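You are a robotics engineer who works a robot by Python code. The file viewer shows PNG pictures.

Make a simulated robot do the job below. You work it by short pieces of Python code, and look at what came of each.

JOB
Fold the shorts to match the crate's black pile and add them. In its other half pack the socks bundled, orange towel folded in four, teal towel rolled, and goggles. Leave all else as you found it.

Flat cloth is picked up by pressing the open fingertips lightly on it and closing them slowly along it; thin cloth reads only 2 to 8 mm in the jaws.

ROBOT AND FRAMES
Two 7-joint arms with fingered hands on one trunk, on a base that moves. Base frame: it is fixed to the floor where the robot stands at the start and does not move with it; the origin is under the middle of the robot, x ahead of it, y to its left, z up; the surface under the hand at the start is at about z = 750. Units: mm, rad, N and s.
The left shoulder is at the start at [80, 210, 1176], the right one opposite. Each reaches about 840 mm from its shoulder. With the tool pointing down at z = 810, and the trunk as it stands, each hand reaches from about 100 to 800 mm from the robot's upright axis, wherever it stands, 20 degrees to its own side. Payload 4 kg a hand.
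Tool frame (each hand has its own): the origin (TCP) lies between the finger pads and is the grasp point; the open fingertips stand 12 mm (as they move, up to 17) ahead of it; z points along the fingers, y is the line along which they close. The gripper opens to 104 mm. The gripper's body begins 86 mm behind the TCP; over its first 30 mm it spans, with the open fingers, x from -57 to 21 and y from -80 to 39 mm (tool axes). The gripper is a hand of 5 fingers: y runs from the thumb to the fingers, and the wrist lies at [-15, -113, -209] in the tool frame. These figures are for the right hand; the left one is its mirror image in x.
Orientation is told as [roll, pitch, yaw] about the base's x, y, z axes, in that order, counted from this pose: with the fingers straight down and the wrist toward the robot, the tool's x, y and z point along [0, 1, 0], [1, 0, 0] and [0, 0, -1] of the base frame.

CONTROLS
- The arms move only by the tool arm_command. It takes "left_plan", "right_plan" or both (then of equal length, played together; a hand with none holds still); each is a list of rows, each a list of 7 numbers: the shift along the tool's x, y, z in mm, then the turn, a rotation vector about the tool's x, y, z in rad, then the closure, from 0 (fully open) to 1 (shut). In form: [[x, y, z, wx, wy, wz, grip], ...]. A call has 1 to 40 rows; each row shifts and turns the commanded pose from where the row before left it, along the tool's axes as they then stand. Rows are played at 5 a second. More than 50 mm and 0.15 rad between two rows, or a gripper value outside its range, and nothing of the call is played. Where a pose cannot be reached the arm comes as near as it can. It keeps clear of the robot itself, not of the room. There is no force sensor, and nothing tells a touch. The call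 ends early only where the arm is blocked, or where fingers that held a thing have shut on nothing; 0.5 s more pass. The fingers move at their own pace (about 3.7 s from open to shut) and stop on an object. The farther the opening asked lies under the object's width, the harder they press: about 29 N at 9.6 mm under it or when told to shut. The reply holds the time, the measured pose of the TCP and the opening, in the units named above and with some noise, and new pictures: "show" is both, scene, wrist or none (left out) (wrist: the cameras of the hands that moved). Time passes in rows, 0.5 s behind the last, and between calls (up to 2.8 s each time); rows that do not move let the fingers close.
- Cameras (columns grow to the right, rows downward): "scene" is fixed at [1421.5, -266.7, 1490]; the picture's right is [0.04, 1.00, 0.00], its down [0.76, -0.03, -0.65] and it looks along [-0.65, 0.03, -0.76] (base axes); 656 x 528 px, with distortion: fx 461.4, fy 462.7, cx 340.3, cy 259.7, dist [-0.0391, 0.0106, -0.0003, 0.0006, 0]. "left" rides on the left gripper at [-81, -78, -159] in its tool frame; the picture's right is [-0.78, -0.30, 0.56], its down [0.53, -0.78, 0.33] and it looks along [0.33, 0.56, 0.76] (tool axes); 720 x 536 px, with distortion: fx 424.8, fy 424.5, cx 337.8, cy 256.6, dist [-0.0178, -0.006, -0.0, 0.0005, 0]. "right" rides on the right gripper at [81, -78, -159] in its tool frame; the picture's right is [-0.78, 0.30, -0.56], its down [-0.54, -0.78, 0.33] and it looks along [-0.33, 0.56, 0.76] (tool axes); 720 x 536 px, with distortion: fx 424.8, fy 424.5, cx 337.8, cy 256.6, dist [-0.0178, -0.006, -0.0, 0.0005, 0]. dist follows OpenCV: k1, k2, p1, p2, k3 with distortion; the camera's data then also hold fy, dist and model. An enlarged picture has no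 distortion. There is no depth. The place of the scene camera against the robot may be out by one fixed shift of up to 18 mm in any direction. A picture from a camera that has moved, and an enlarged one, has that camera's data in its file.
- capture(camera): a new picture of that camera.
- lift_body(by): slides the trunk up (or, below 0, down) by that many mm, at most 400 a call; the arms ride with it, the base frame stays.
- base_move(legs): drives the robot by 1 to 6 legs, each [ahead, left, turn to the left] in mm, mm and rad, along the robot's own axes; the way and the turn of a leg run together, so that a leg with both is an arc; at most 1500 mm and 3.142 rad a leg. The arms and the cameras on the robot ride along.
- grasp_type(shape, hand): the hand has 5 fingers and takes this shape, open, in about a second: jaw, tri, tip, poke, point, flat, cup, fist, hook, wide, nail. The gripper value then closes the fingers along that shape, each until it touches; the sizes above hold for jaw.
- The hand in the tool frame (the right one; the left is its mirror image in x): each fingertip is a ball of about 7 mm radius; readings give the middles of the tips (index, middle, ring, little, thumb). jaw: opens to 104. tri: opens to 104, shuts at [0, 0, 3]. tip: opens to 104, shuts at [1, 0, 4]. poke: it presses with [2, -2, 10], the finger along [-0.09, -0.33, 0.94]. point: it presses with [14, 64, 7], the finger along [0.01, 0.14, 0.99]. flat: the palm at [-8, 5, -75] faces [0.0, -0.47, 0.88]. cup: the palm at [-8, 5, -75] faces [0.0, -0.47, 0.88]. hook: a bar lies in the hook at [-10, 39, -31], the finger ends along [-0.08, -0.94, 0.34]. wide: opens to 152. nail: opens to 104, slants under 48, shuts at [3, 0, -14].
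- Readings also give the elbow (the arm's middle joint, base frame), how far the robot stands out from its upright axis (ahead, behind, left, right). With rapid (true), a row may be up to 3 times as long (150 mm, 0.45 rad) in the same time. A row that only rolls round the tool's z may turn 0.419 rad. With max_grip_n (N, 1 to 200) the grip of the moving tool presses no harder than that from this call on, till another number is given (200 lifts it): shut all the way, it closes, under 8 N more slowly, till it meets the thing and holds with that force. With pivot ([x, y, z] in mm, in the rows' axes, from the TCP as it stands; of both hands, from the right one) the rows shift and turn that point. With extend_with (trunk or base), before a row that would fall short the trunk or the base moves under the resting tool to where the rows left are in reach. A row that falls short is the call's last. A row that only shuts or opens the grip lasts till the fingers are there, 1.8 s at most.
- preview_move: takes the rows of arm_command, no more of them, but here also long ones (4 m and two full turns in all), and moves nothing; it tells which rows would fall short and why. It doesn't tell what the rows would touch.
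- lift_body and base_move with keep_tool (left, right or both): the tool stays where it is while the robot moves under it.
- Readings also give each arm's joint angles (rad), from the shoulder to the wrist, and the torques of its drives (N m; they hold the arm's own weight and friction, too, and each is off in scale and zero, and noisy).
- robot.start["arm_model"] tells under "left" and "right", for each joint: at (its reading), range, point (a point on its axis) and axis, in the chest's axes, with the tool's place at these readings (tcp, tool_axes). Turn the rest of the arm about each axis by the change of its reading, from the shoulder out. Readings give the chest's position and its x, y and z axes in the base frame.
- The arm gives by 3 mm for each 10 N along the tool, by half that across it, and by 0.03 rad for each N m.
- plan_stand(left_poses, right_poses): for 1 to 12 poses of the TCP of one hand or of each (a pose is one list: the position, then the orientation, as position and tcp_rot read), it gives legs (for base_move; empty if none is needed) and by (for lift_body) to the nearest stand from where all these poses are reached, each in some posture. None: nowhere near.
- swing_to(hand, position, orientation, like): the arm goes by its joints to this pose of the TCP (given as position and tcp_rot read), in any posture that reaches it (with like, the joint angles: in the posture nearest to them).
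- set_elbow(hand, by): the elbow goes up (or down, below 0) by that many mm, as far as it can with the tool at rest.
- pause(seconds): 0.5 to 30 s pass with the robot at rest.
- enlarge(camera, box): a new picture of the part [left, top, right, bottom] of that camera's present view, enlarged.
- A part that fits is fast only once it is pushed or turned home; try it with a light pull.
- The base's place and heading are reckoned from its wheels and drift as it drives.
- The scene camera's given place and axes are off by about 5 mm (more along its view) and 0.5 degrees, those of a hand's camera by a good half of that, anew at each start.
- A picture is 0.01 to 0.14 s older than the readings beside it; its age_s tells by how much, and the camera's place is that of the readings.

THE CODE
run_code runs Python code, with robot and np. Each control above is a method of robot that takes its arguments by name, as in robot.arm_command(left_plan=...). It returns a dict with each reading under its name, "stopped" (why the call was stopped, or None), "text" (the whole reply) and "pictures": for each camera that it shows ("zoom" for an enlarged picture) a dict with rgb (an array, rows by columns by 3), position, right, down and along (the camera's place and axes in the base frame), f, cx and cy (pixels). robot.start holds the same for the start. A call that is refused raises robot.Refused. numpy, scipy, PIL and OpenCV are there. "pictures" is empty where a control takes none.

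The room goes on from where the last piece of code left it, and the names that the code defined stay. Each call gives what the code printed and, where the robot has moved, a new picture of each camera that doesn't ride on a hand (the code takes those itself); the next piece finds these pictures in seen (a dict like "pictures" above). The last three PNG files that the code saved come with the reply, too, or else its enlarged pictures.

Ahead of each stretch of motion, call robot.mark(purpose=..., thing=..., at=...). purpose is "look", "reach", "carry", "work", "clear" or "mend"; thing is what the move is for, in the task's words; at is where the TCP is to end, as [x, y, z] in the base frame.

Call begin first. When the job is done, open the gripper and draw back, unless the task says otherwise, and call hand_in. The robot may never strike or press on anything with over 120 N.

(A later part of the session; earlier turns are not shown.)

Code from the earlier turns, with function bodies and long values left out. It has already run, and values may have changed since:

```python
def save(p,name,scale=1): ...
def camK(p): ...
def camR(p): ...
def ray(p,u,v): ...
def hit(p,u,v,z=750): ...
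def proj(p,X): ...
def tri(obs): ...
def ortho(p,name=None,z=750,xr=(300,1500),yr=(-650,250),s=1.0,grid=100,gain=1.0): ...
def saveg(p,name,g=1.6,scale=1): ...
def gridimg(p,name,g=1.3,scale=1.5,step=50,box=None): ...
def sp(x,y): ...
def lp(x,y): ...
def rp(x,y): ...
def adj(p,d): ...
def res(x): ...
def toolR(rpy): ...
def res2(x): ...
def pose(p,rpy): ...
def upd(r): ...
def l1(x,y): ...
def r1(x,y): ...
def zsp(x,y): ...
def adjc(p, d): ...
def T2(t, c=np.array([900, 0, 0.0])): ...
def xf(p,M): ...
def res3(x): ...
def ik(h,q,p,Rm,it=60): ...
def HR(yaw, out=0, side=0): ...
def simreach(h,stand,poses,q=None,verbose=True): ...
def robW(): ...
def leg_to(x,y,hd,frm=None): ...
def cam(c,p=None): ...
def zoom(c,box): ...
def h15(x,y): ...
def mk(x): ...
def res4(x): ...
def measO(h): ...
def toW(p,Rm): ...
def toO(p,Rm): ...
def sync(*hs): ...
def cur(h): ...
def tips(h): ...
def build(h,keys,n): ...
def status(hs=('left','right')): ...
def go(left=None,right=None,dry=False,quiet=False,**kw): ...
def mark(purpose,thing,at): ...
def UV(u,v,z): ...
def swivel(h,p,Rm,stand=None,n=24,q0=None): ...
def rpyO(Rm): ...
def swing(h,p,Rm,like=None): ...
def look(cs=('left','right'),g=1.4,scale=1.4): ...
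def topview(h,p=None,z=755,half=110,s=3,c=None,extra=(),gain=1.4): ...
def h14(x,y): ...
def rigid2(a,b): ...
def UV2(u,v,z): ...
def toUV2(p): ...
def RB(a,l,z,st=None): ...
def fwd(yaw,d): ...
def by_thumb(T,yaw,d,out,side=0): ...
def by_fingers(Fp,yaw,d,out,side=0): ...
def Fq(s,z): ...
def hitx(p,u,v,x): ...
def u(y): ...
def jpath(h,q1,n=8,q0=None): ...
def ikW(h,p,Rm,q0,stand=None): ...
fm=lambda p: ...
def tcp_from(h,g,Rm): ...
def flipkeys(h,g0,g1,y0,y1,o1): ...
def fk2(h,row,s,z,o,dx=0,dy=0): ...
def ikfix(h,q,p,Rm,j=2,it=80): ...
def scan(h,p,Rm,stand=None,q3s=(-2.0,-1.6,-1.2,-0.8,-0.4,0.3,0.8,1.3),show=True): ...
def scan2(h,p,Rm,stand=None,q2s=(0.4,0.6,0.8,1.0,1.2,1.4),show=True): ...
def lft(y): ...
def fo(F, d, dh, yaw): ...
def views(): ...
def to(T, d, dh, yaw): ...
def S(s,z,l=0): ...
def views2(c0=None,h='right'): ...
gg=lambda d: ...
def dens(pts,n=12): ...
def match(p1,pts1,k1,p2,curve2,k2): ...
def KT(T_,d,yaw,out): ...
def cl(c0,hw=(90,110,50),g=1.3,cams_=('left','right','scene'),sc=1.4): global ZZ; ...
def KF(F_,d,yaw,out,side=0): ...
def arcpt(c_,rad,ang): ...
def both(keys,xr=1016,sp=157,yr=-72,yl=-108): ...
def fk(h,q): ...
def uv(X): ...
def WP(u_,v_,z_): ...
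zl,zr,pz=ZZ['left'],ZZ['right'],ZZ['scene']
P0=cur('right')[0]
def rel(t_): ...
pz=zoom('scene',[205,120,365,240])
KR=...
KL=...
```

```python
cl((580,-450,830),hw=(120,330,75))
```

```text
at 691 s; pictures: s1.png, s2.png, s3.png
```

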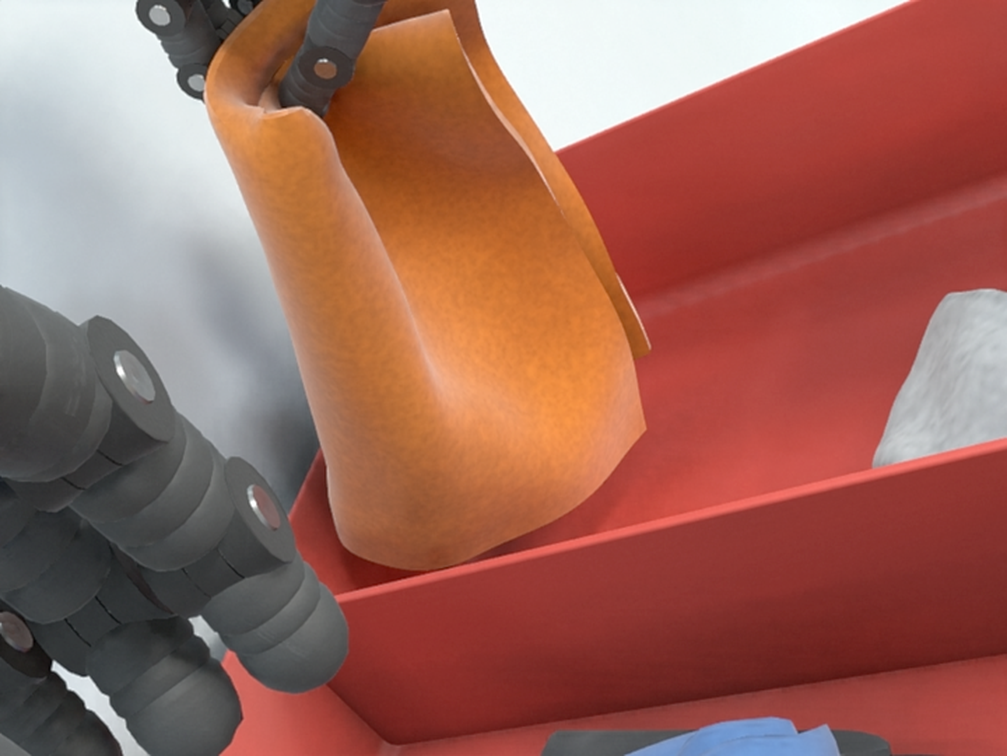

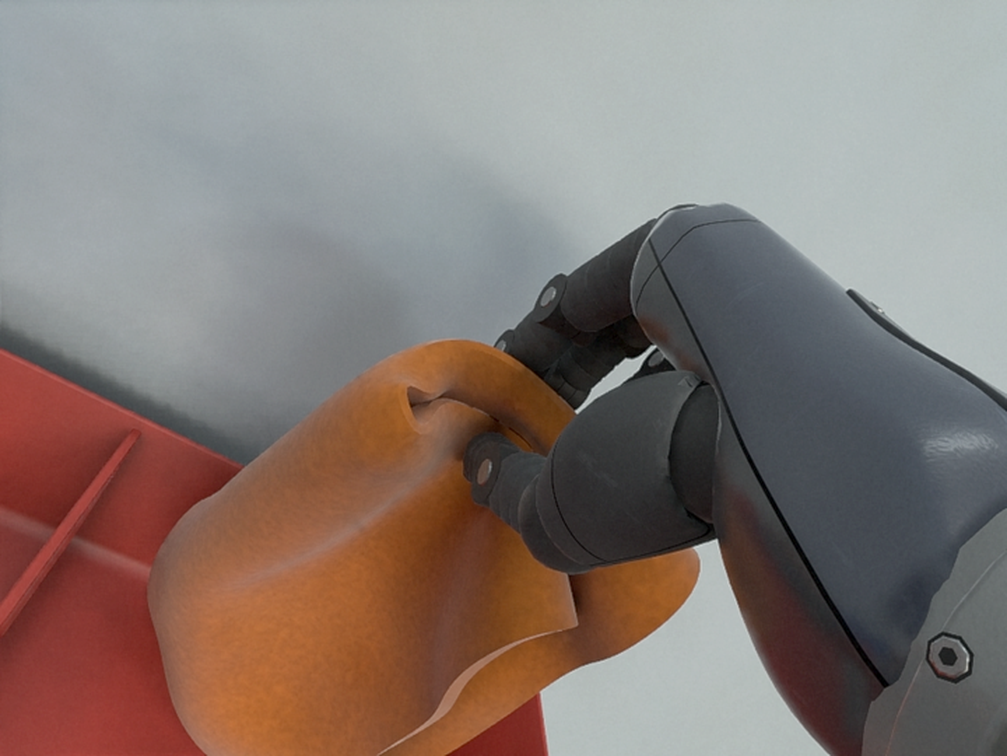

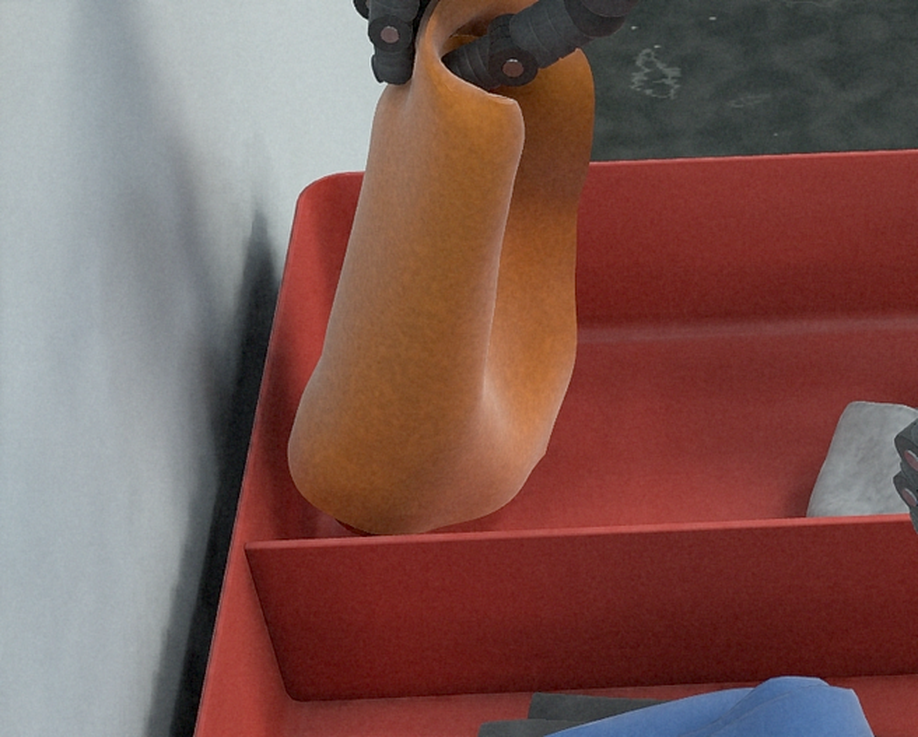

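```python
KR=[(2,(582,-433,942),HR(-90,37),1.0),(5,(583,-418,915),HR(-90,39),1.0),(8,(585,-404,885),HR(-90,41),1.0)]
go(right=KR)
cl((580,-450,800),hw=(120,330,75))
```

```text
right at [ 584.5 -403.7  885.9] off [-0.5  0.3  0.9] rot off [ 0.1 -0.2  0.2] open 8.8 elbow [ 550.  117. 1030.] q [ 0.81  1.07 -1.31  0.7   0.99  0.02  0.07] tq [0.46, 14.53, 5.06, 5.03, -0.04, 2.08, -0.02]
   tips [[5.0, 14.0, 4.3], [-10.9, 12.0, 3.7], [-29.2, 5.8, -0.7], [-43.4, 8.1, -12.2], [1.3, -6.2, 0.7]] low z [884.8 883.9 883.1 893.3 874.3]
t 693.5 chest z 1177.8
at 694 s; pictures: scene, s1.png, s2.png, s3.png
```

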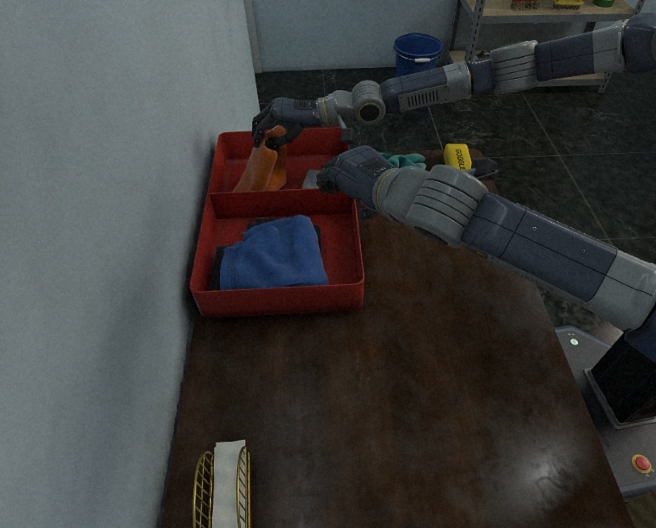

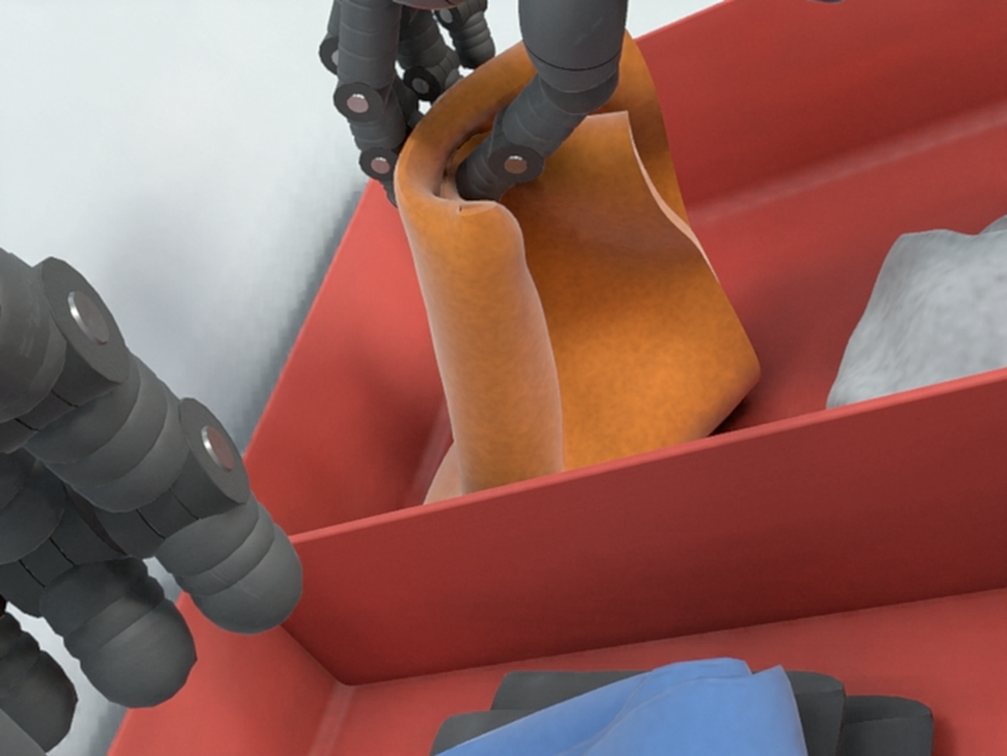

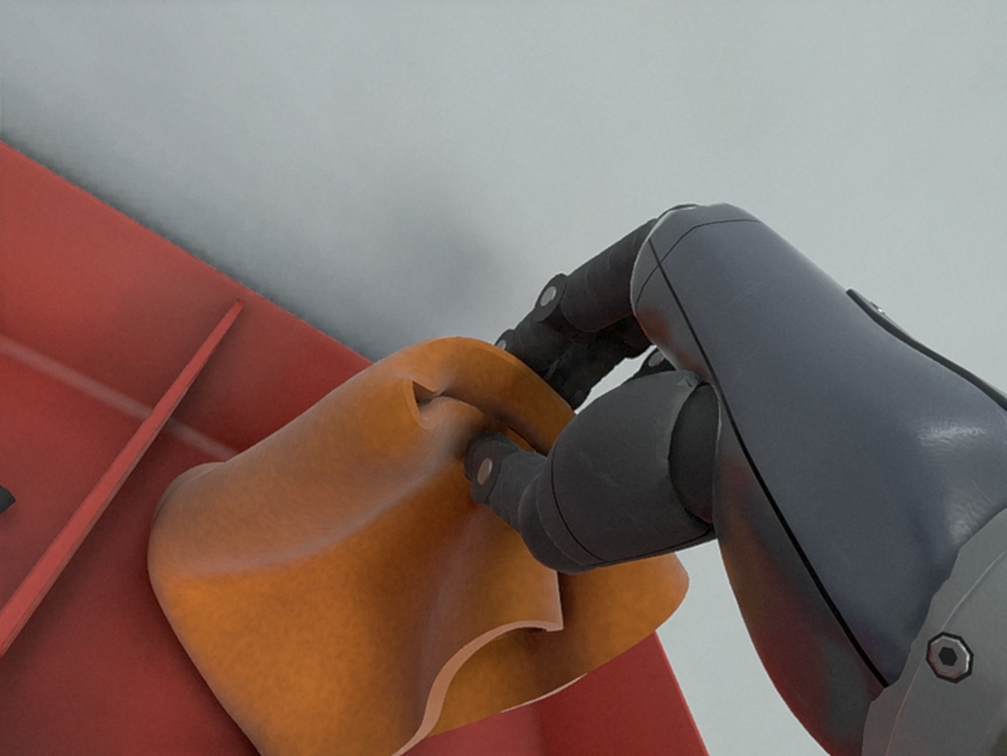

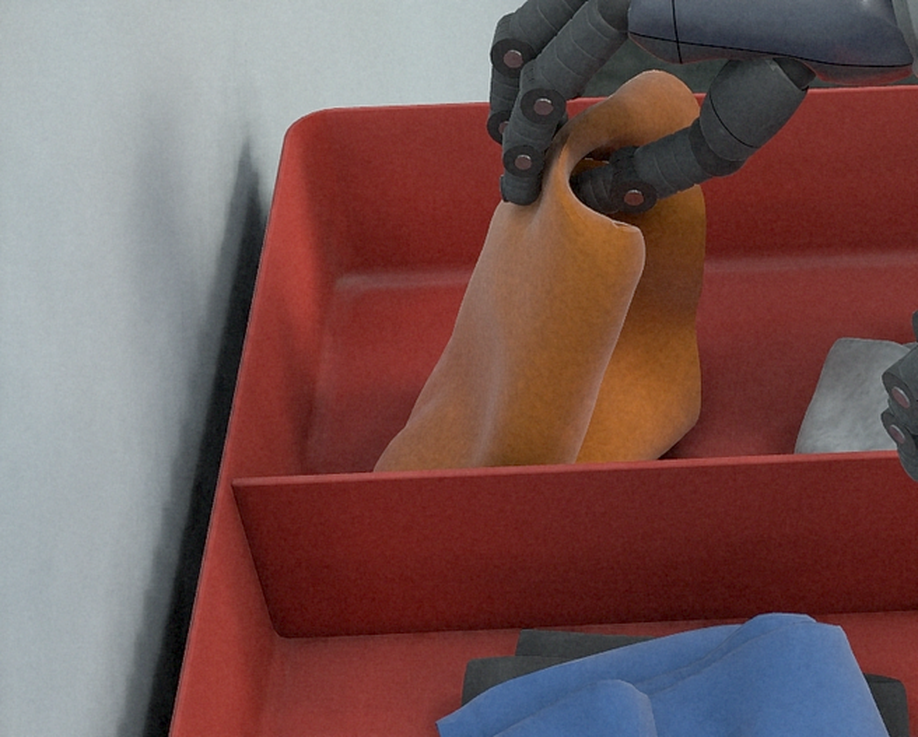

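```python
KR=[(3,(587,-385,858),HR(-90,41),1.0),(7,(589,-364,825),HR(-90,37),1.0),(10,(590,-354,803),HR(-90,32),1.0)]
go(right=KR)
cl((580,-430,780),hw=(120,330,75))
```

```text
right at [ 590.8 -353.8  803.7] off [0.8 0.2 0.7] rot off [-0.2  0.1  0.2] open 8.9 elbow [560. 150. 986.] q [ 0.87  0.9  -1.22  0.78  0.88 -0.1  -0.02] tq [0.51, 12.97, 4.82, 6.59, -0.02, 1.79, 0.02]
   tips [[6.6, 13.4, 4.3], [-10.9, 12.0, 3.7], [-29.2, 5.8, -0.7], [-43.4, 8.1, -12.2], [0.8, -7.1, 1.3]] low z [800.2 800.  800.4 811.4 791.8]
t 695.9 chest z 1177.8
at 696 s; pictures: scene, s1.png, s2.png, s3.png
```

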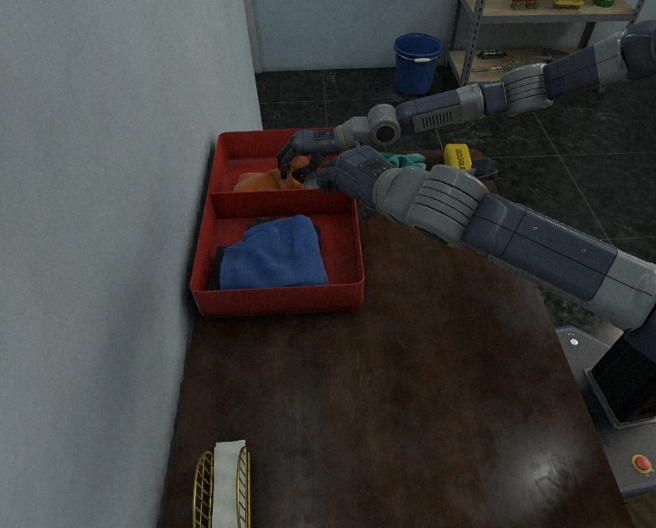

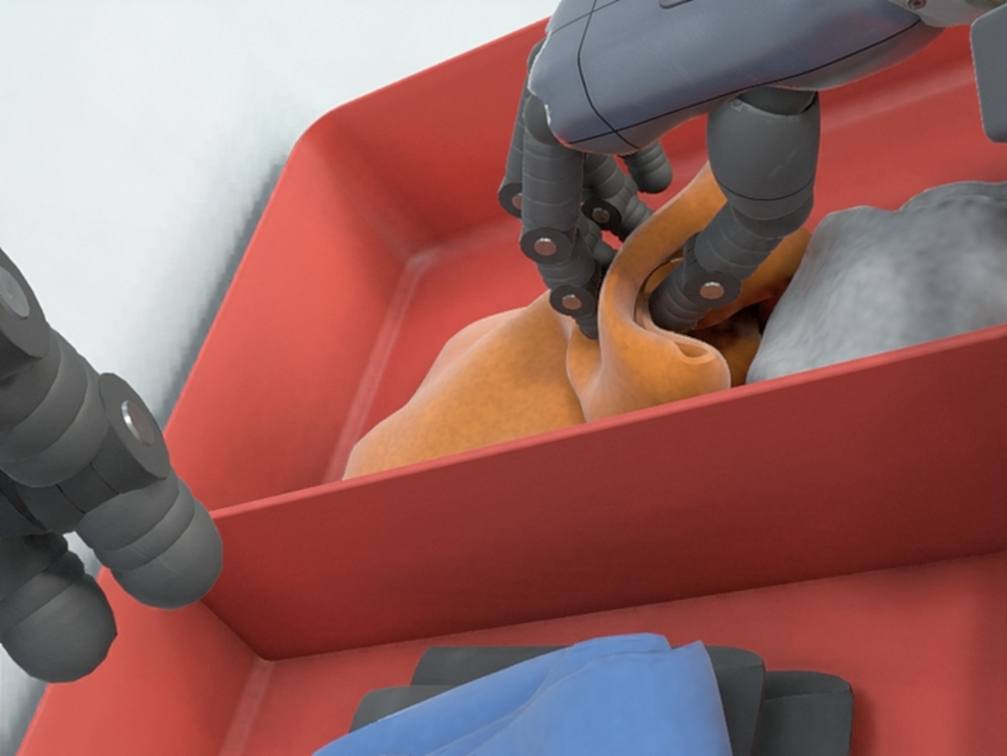

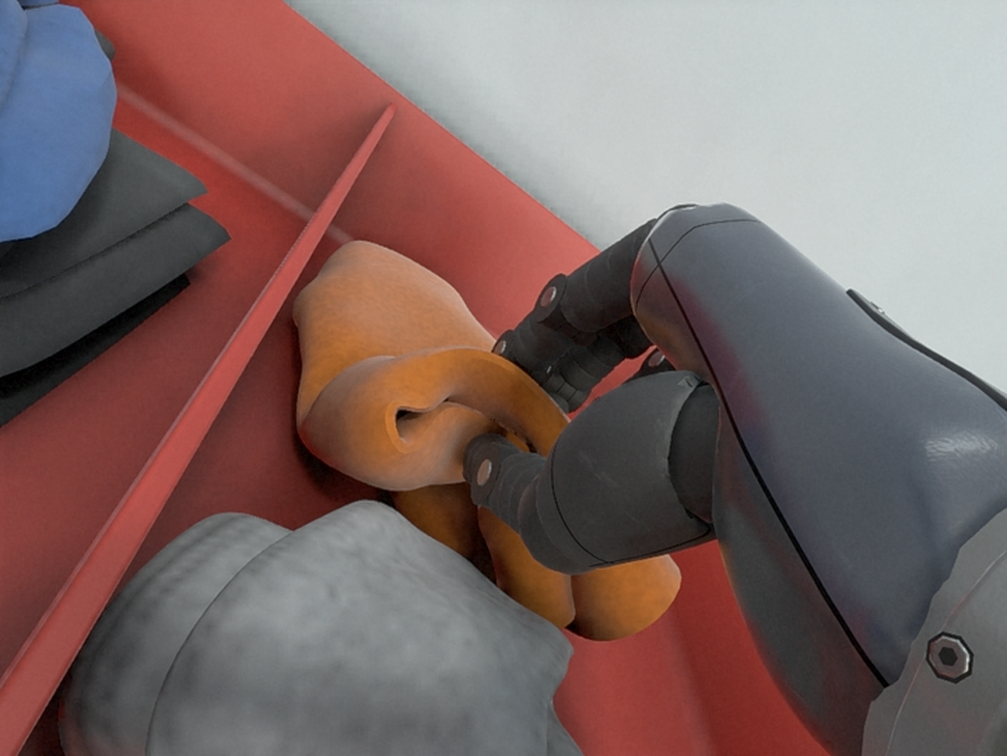

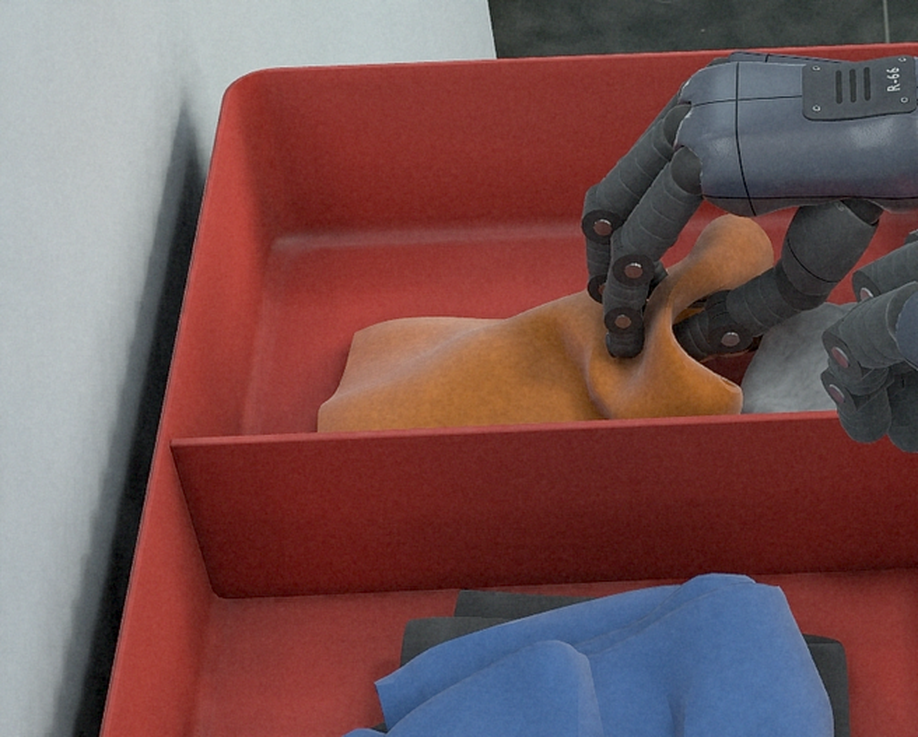

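```python
zl,zr,pz=ZZ['left'],ZZ['right'],ZZ['scene']
for q_ in [(357,332),(400,318),(500,318),(335,397),(318,420)]: print(q_,np.round(hit(pz,q_[0]/1.4,q_[1]/1.4,770)))
for q_ in [(352,241),(295,305),(460,292),(300,430)]: print('R',q_,np.round(hit(zr,q_[0]/1.4,q_[1]/1.4,768)),np.round(hit(zr,q_[0]/1.4,q_[1]/1.4,790)))
print(tri([(pz,357/1.4,332/1.4),(zl,447/1.4,345/1.4)]),tri([(pz,320/1.4,408/1.4),(zl,352/1.4,450/1.4)]))
pz2=zoom('scene',[225,150,305,200]); saveg(pz2,'s3.png',1.3,1.7)
```

```text
(357, 332) [ 540. -477.  770.]
(400, 318) [ 532. -461.  770.]
(500, 318) [ 534. -421.  770.]
(335, 397) [ 578. -482.  770.]
(318, 420) [ 591. -487.  770.]
R (352, 241) [ 653. -497.  768.] [ 656. -447.  790.]
R (295, 305) [ 660. -418.  768.] [ 662. -381.  790.]
R (460, 292) [ 588. -523.  768.] [ 602. -468.  790.]
R (300, 430) [ 641. -358.  768.] [ 646. -332.  790.]
(array([ 535.86704994, -478.11724621,  766.54557359]), [np.float64(0.33031279366328764), np.float64(0.3303127936631322)]) (array([ 607.58721775, -481.01682322,  789.28337295]), [np.float64(0.2825587165395062), np.float64(0.28255871653966863)])
at 696 s; pictures: s3.png
```

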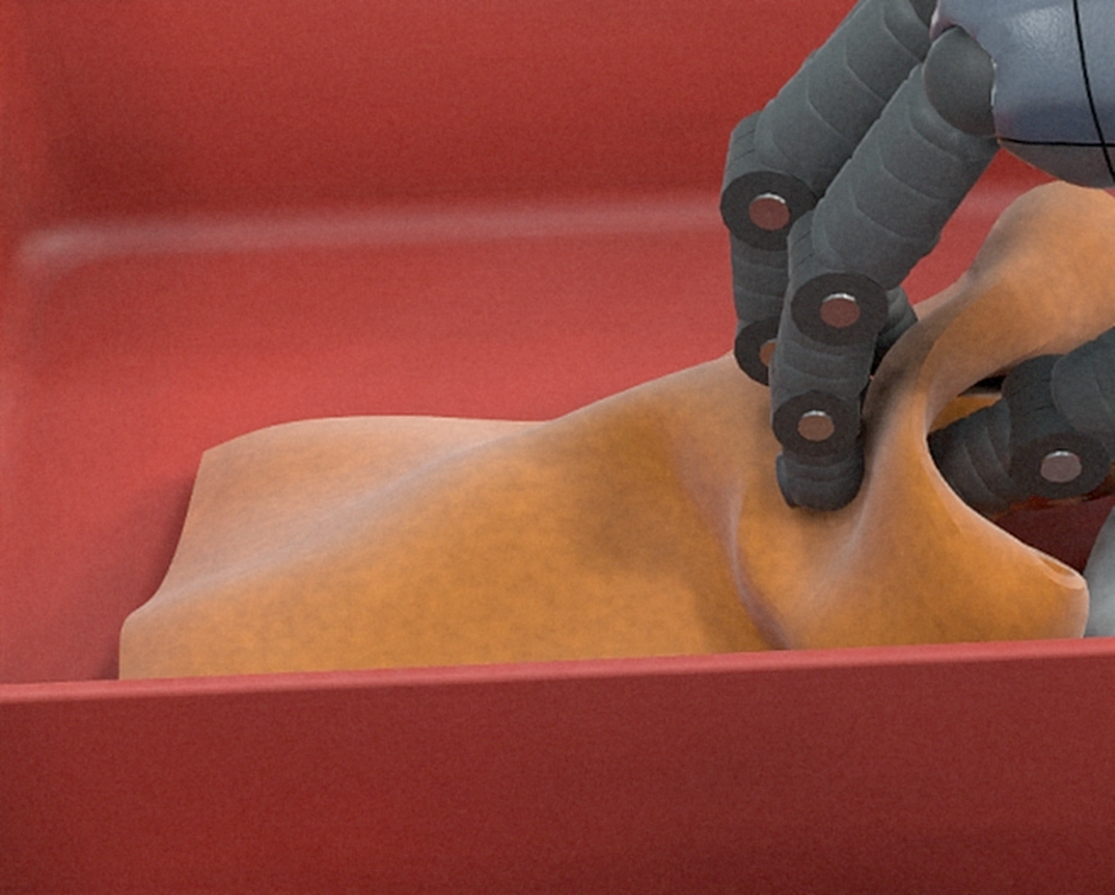

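```python
mark('clear','orange towel',(520,-335,900))
KR=[(2,*by_thumb(np.array([590,-343,798.]),-90,24,32)),(6,*by_thumb(np.array([590,-334,803.]),-90,48,28)),(9,*by_thumb(np.array([586,-316,830.]),-90,58,18)),(16,(525,-340,905),HR(-90,0),gg(58))]
go(right=KR,max_grip_n=200)
cl((590,-420,770),hw=(120,250,75))
```

```text
right at [ 525.2 -340.3  905.2] off [ 0.2 -0.3  0.2] rot off [ 0.1 -0.2  0.3] open 42.1 elbow [ 556.   73. 1102.] q [ 0.71  1.35 -1.03  0.44  1.15 -0.96 -0.26] tq [0.25, 16.86, 3.18, 5.06, 0.13, 1.08, 0.04]
   tips [[6.3, 29.4, 3.6], [-10.3, 29.5, 4.2], [-27.8, 30.3, 0.3], [-42.8, 30.6, -11.5], [0.3, -30.2, 3.2]] low z [894.6 893.9 897.7 909.5 895.1]
t 699.9 chest z 1177.8
at 700 s; pictures: scene, s1.png, s2.png, s3.png
```

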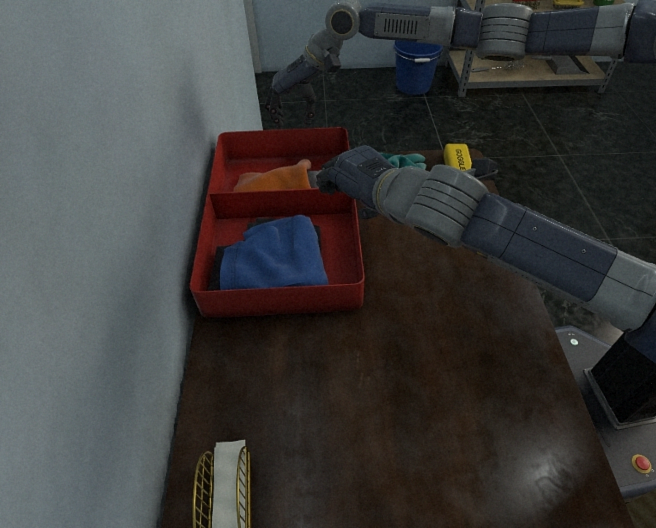

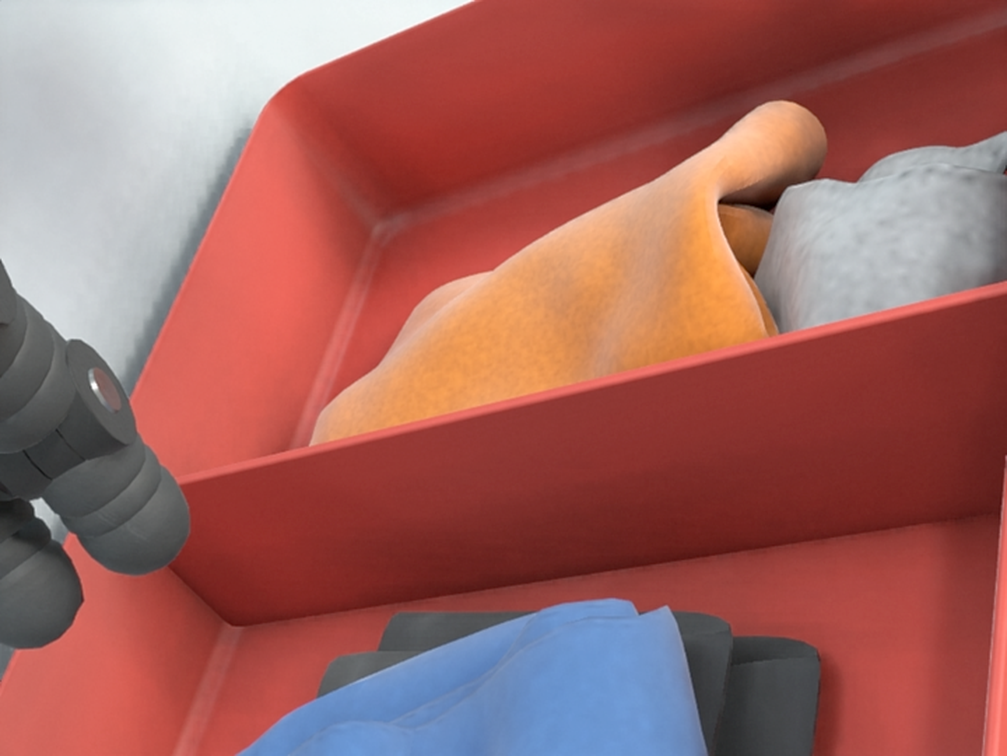

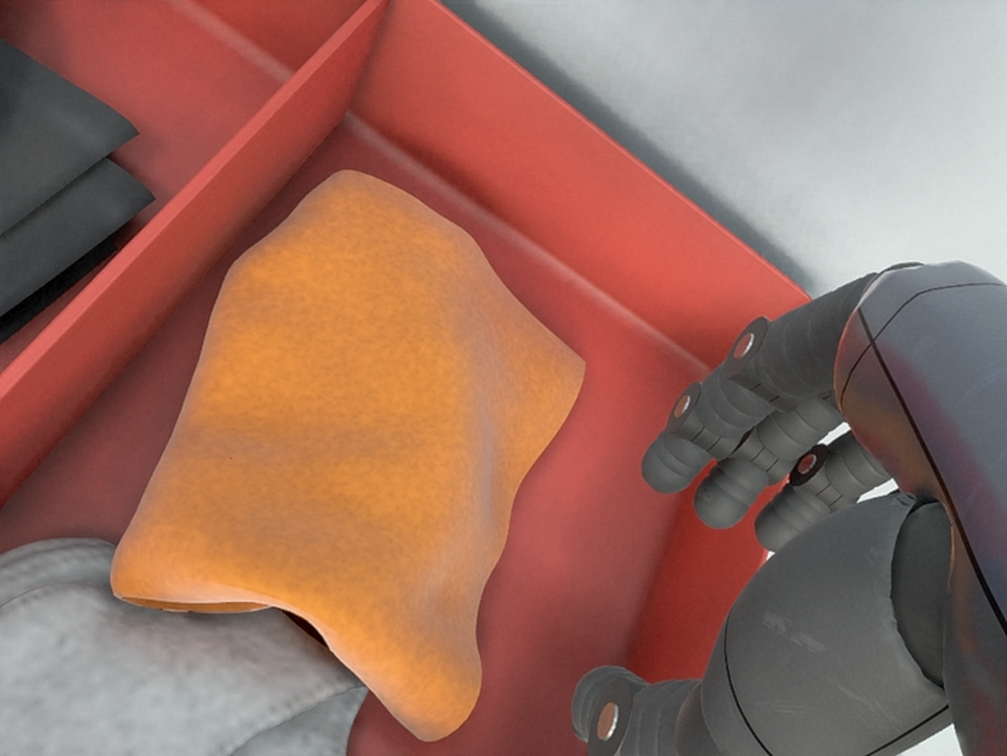

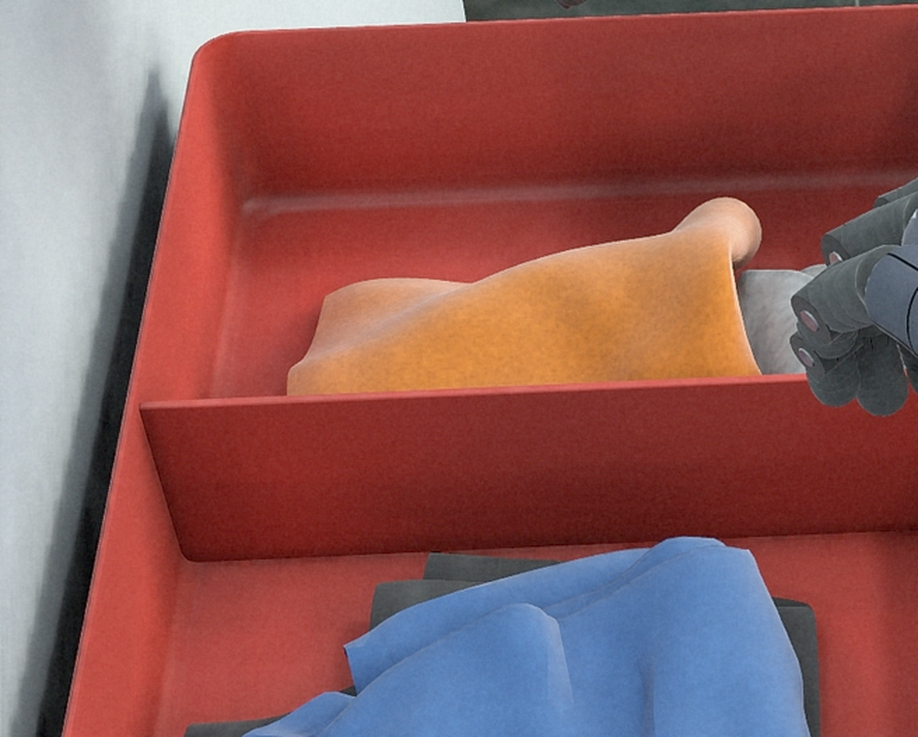

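```python
zl,zr,pz=ZZ['left'],ZZ['right'],ZZ['scene']
print('ear tip',tri([(zr,432/1.4,738/1.4),(zl,822/1.4,150/1.4)]),tri([(zr,432/1.4,738/1.4),(pz,758/1.4,232/1.4)]))
print('ear top',tri([(zr,478/1.4,690/1.4),(pz,725/1.4,199/1.4)]),tri([(zr,478/1.4,690/1.4),(zl,778/1.4,101/1.4)]))
print('arch',tri([(zr,285/1.4,606/1.4),(zl,718/1.4,200/1.4)]))
print('C',tri([(zr,584/1.4,362/1.4),(pz,326/1.4,297/1.4)]))
print('far',tri([(zr,470/1.4,237/1.4),(pz,297/1.4,368/1.4)]))
pr=cam('right')
ortho(pr,'s1.png',z=756,xr=(430,700),yr=(-550,-220),s=3,grid=50,gain=1.3)
ortho(pr,'s2.png',z=795,xr=(430,700),yr=(-550,-220),s=3,grid=50,gain=1.3)
```

```text
ear tip (array([ 523.30774416, -312.10817924,  775.74999379]), [np.float64(1.6104187548218403), np.float64(1.6104187548218822)]) (array([ 525.01952331, -308.04527034,  783.34601698]), [np.float64(1.3321764763611696), np.float64(1.332176476361063)])
ear top (array([ 523.33295903, -321.8301931 ,  799.38606973]), [np.float64(3.172262316643434), np.float64(3.1722623166434185)]) (array([ 520.34338457, -322.62126125,  796.18363296]), [np.float64(3.3888591511139947), np.float64(3.388859151114086)])
arch (array([ 586.9275334 , -317.37814935,  816.85168187]), [np.float64(0.38129225316233056), np.float64(0.38129225316244625)])
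C (array([ 530.42759679, -479.80632673,  761.84755196]), [np.float64(0.3031678734052302), np.float64(0.3031678734052162)])
far (array([ 600.9937338 , -480.15395331,  786.19830234]), [np.float64(0.9207703596921589), np.float64(0.9207703596920435)])
at 700 s; pictures: s1.png, s2.png
```

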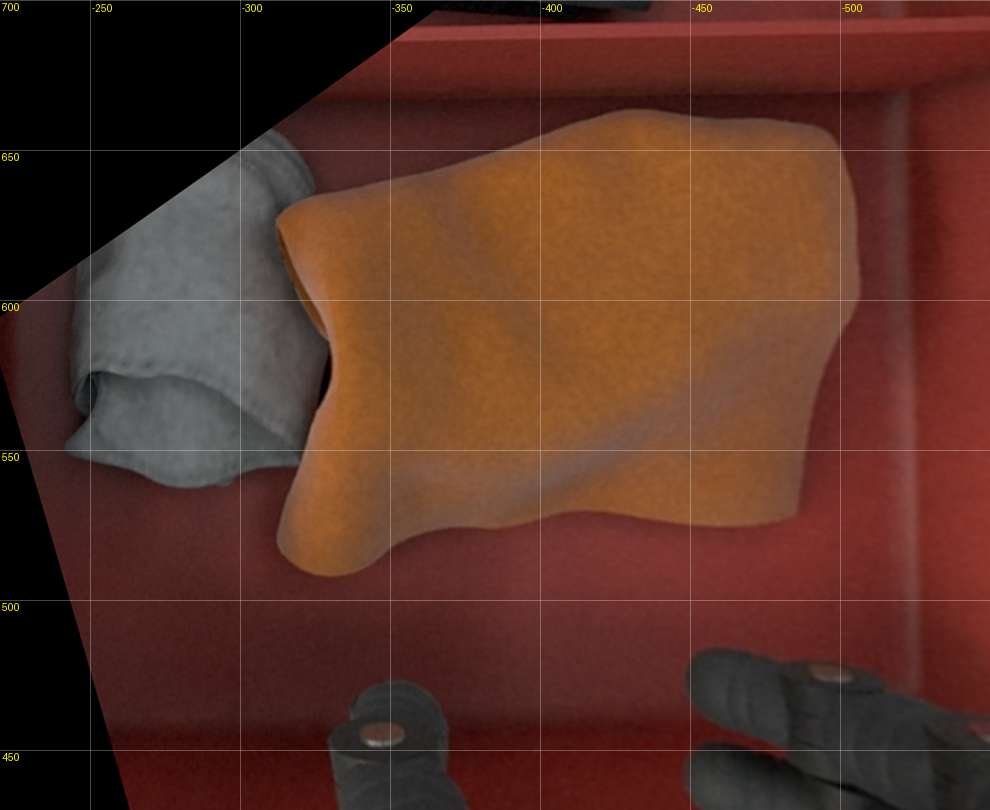

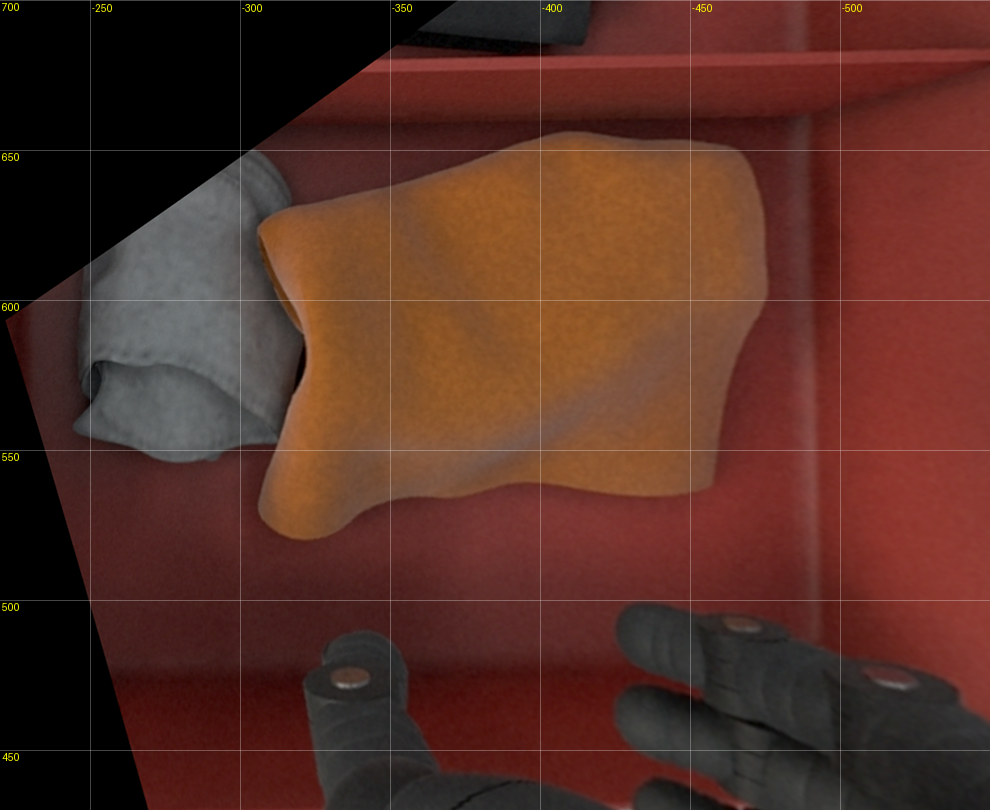

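```python
mark('mend','orange towel',(592,-398,795))
KR=[(7,(585,-352,850),HR(-92,24),gg(18)),(11,(594,-358,800),HR(-92,27),gg(18)),(17,(596,-392,795),HR(-92,29),gg(18))]
go(right=KR,dry=True)
```

```text
right max step 16.3 rot 0.060
every row is in reach
right fingertips at the last pose, as now bent (base frame): [[640.0, -423.0, 806.0], [623.0, -423.0, 806.0], [606.0, -422.0, 810.0], [591.0, -417.0, 821.0], [634.0, -371.0, 778.0]]
right model: max err 0.2 lowest elbow [571. 134. 990.] last elbow [ 579.   87. 1039.] q [ 0.66  1.09 -1.53  0.45  1.17 -0.01  0.15]
at 700 s; pictures: scene
```

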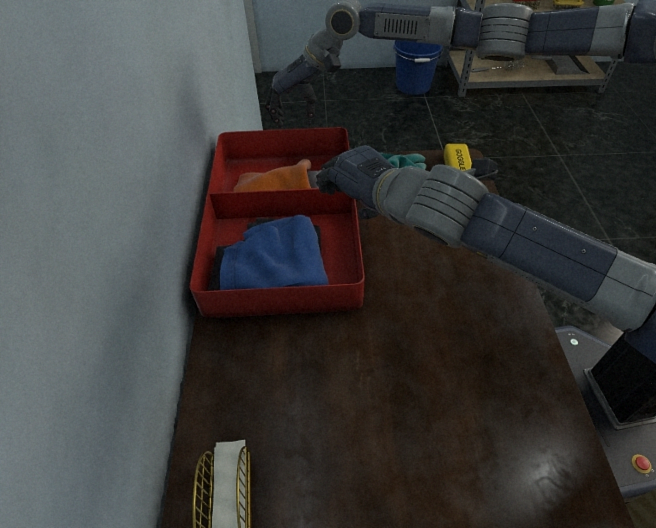

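```python
go(right=KR)
cl((590,-420,775),hw=(120,330,75))
```

```text
right at [ 595.4 -392.5  795.5] off [-0.6 -0.5  0.5] rot off [ 0.1 -0.1  0.3] open 0.9 elbow [ 576.   92. 1035.] q [ 0.67  1.08 -1.48  0.47  1.34 -0.02 -0.08] tq [0.4, 14.27, 3.73, 2.84, -0.06, 1.54, 0.04]
   tips [[5.8, 6.0, 4.2], [-11.1, 6.6, 4.7], [-27.6, 1.7, -0.1], [-43.1, 4.0, -12.8], [0.1, -8.5, 3.8]] low z [787.7 787.6 789.4 801.6 781.1]
t 703.9 chest z 1178.0
at 704 s; pictures: scene, s1.png, s2.png, s3.png
```

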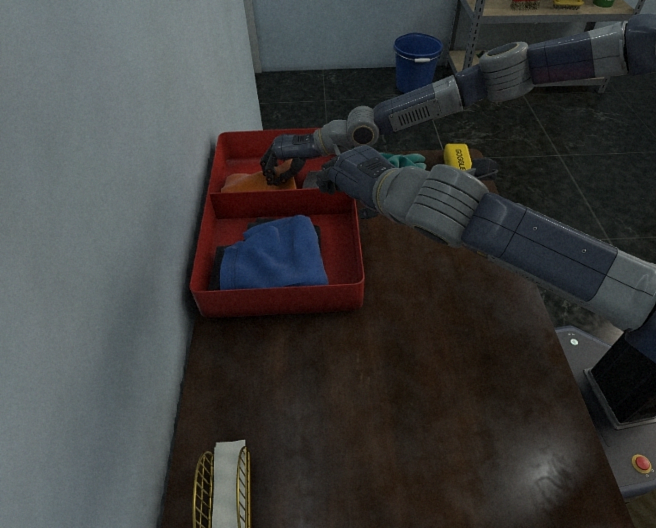

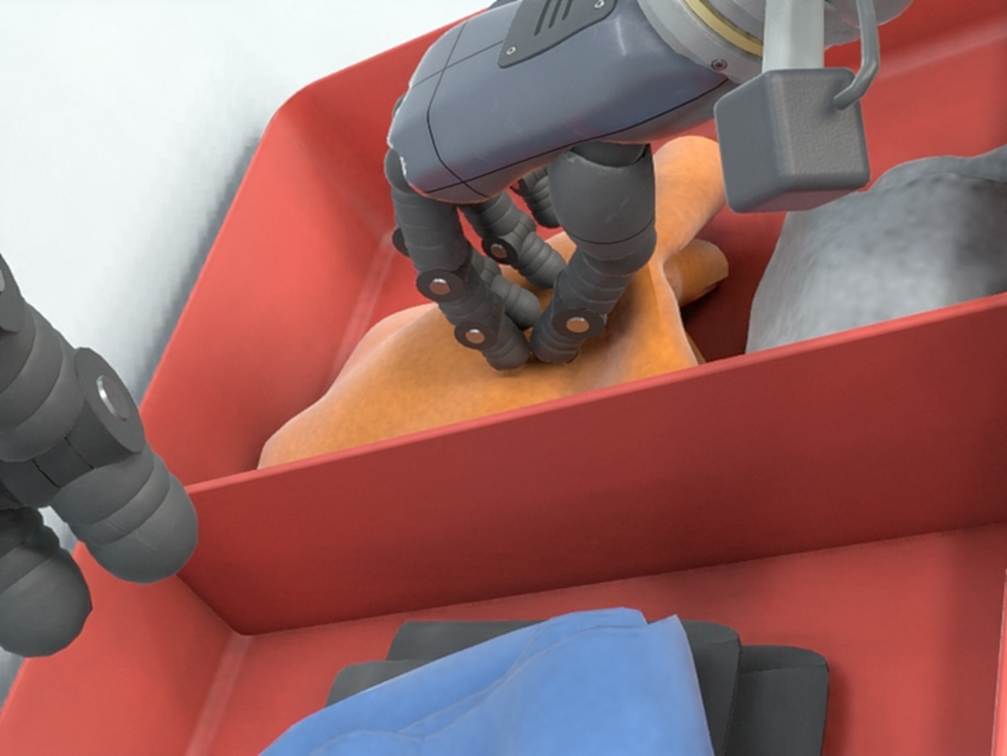

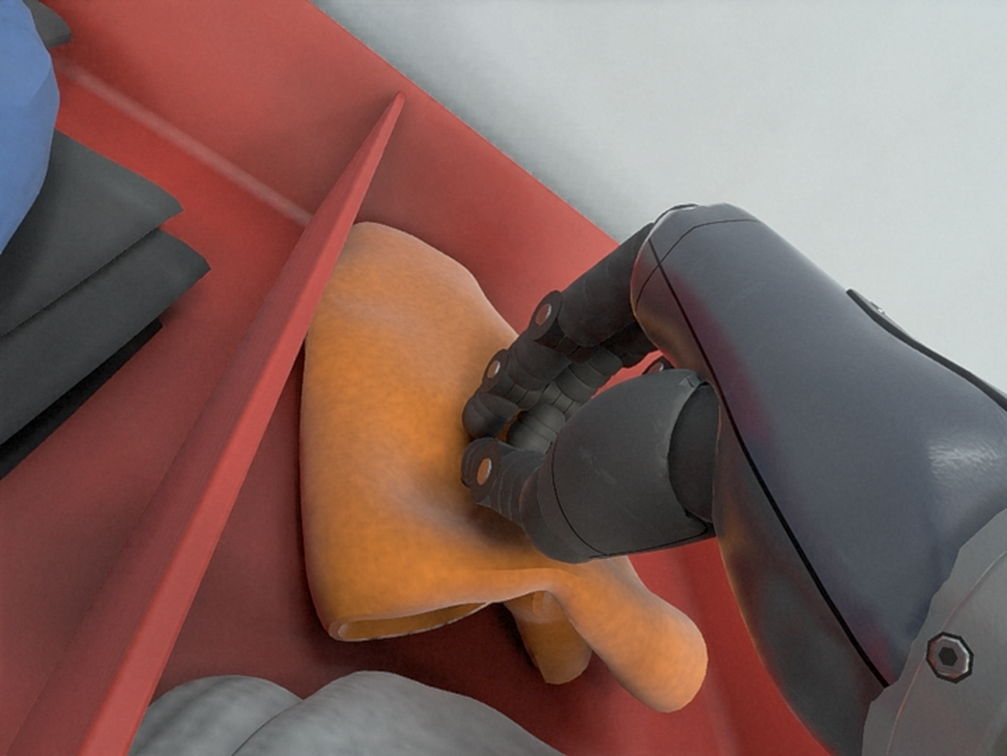

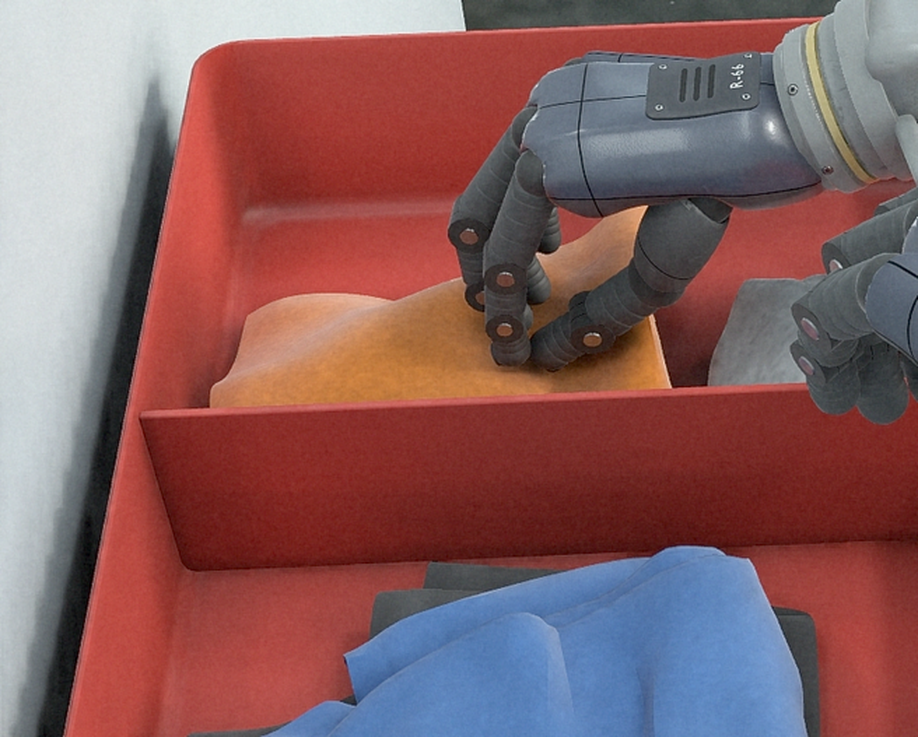

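```python
KR=[(4,(594,-391,778),HR(-92,29),gg(18)),(5,(594,-391,778),HR(-92,29),gg(18))]
go(right=KR)
cl((590,-420,775),hw=(120,330,75))
```

```text
right at [ 594.5 -393.3  783.7] off [ 0.5 -2.3  5.7] rot off [-0.6 -0.1  0.1] open 1.1 elbow [ 583.   73. 1060.] q [ 0.62  1.15 -1.88  0.39  1.43  0.11  0.25] tq [0.86, 10.76, 0.84, -1.32, 0.0, -0.43, -0.11]
   tips [[5.8, 6.0, 4.2], [-11.1, 6.6, 4.7], [-27.7, 1.0, 1.5], [-43.1, 4.0, -12.8], [-0.3, -6.7, 2.1]] low z [776.  775.8 775.8 789.7 771.6]
t 705.3 chest z 1177.4
at 705 s; pictures: scene, s1.png, s2.png, s3.png
```

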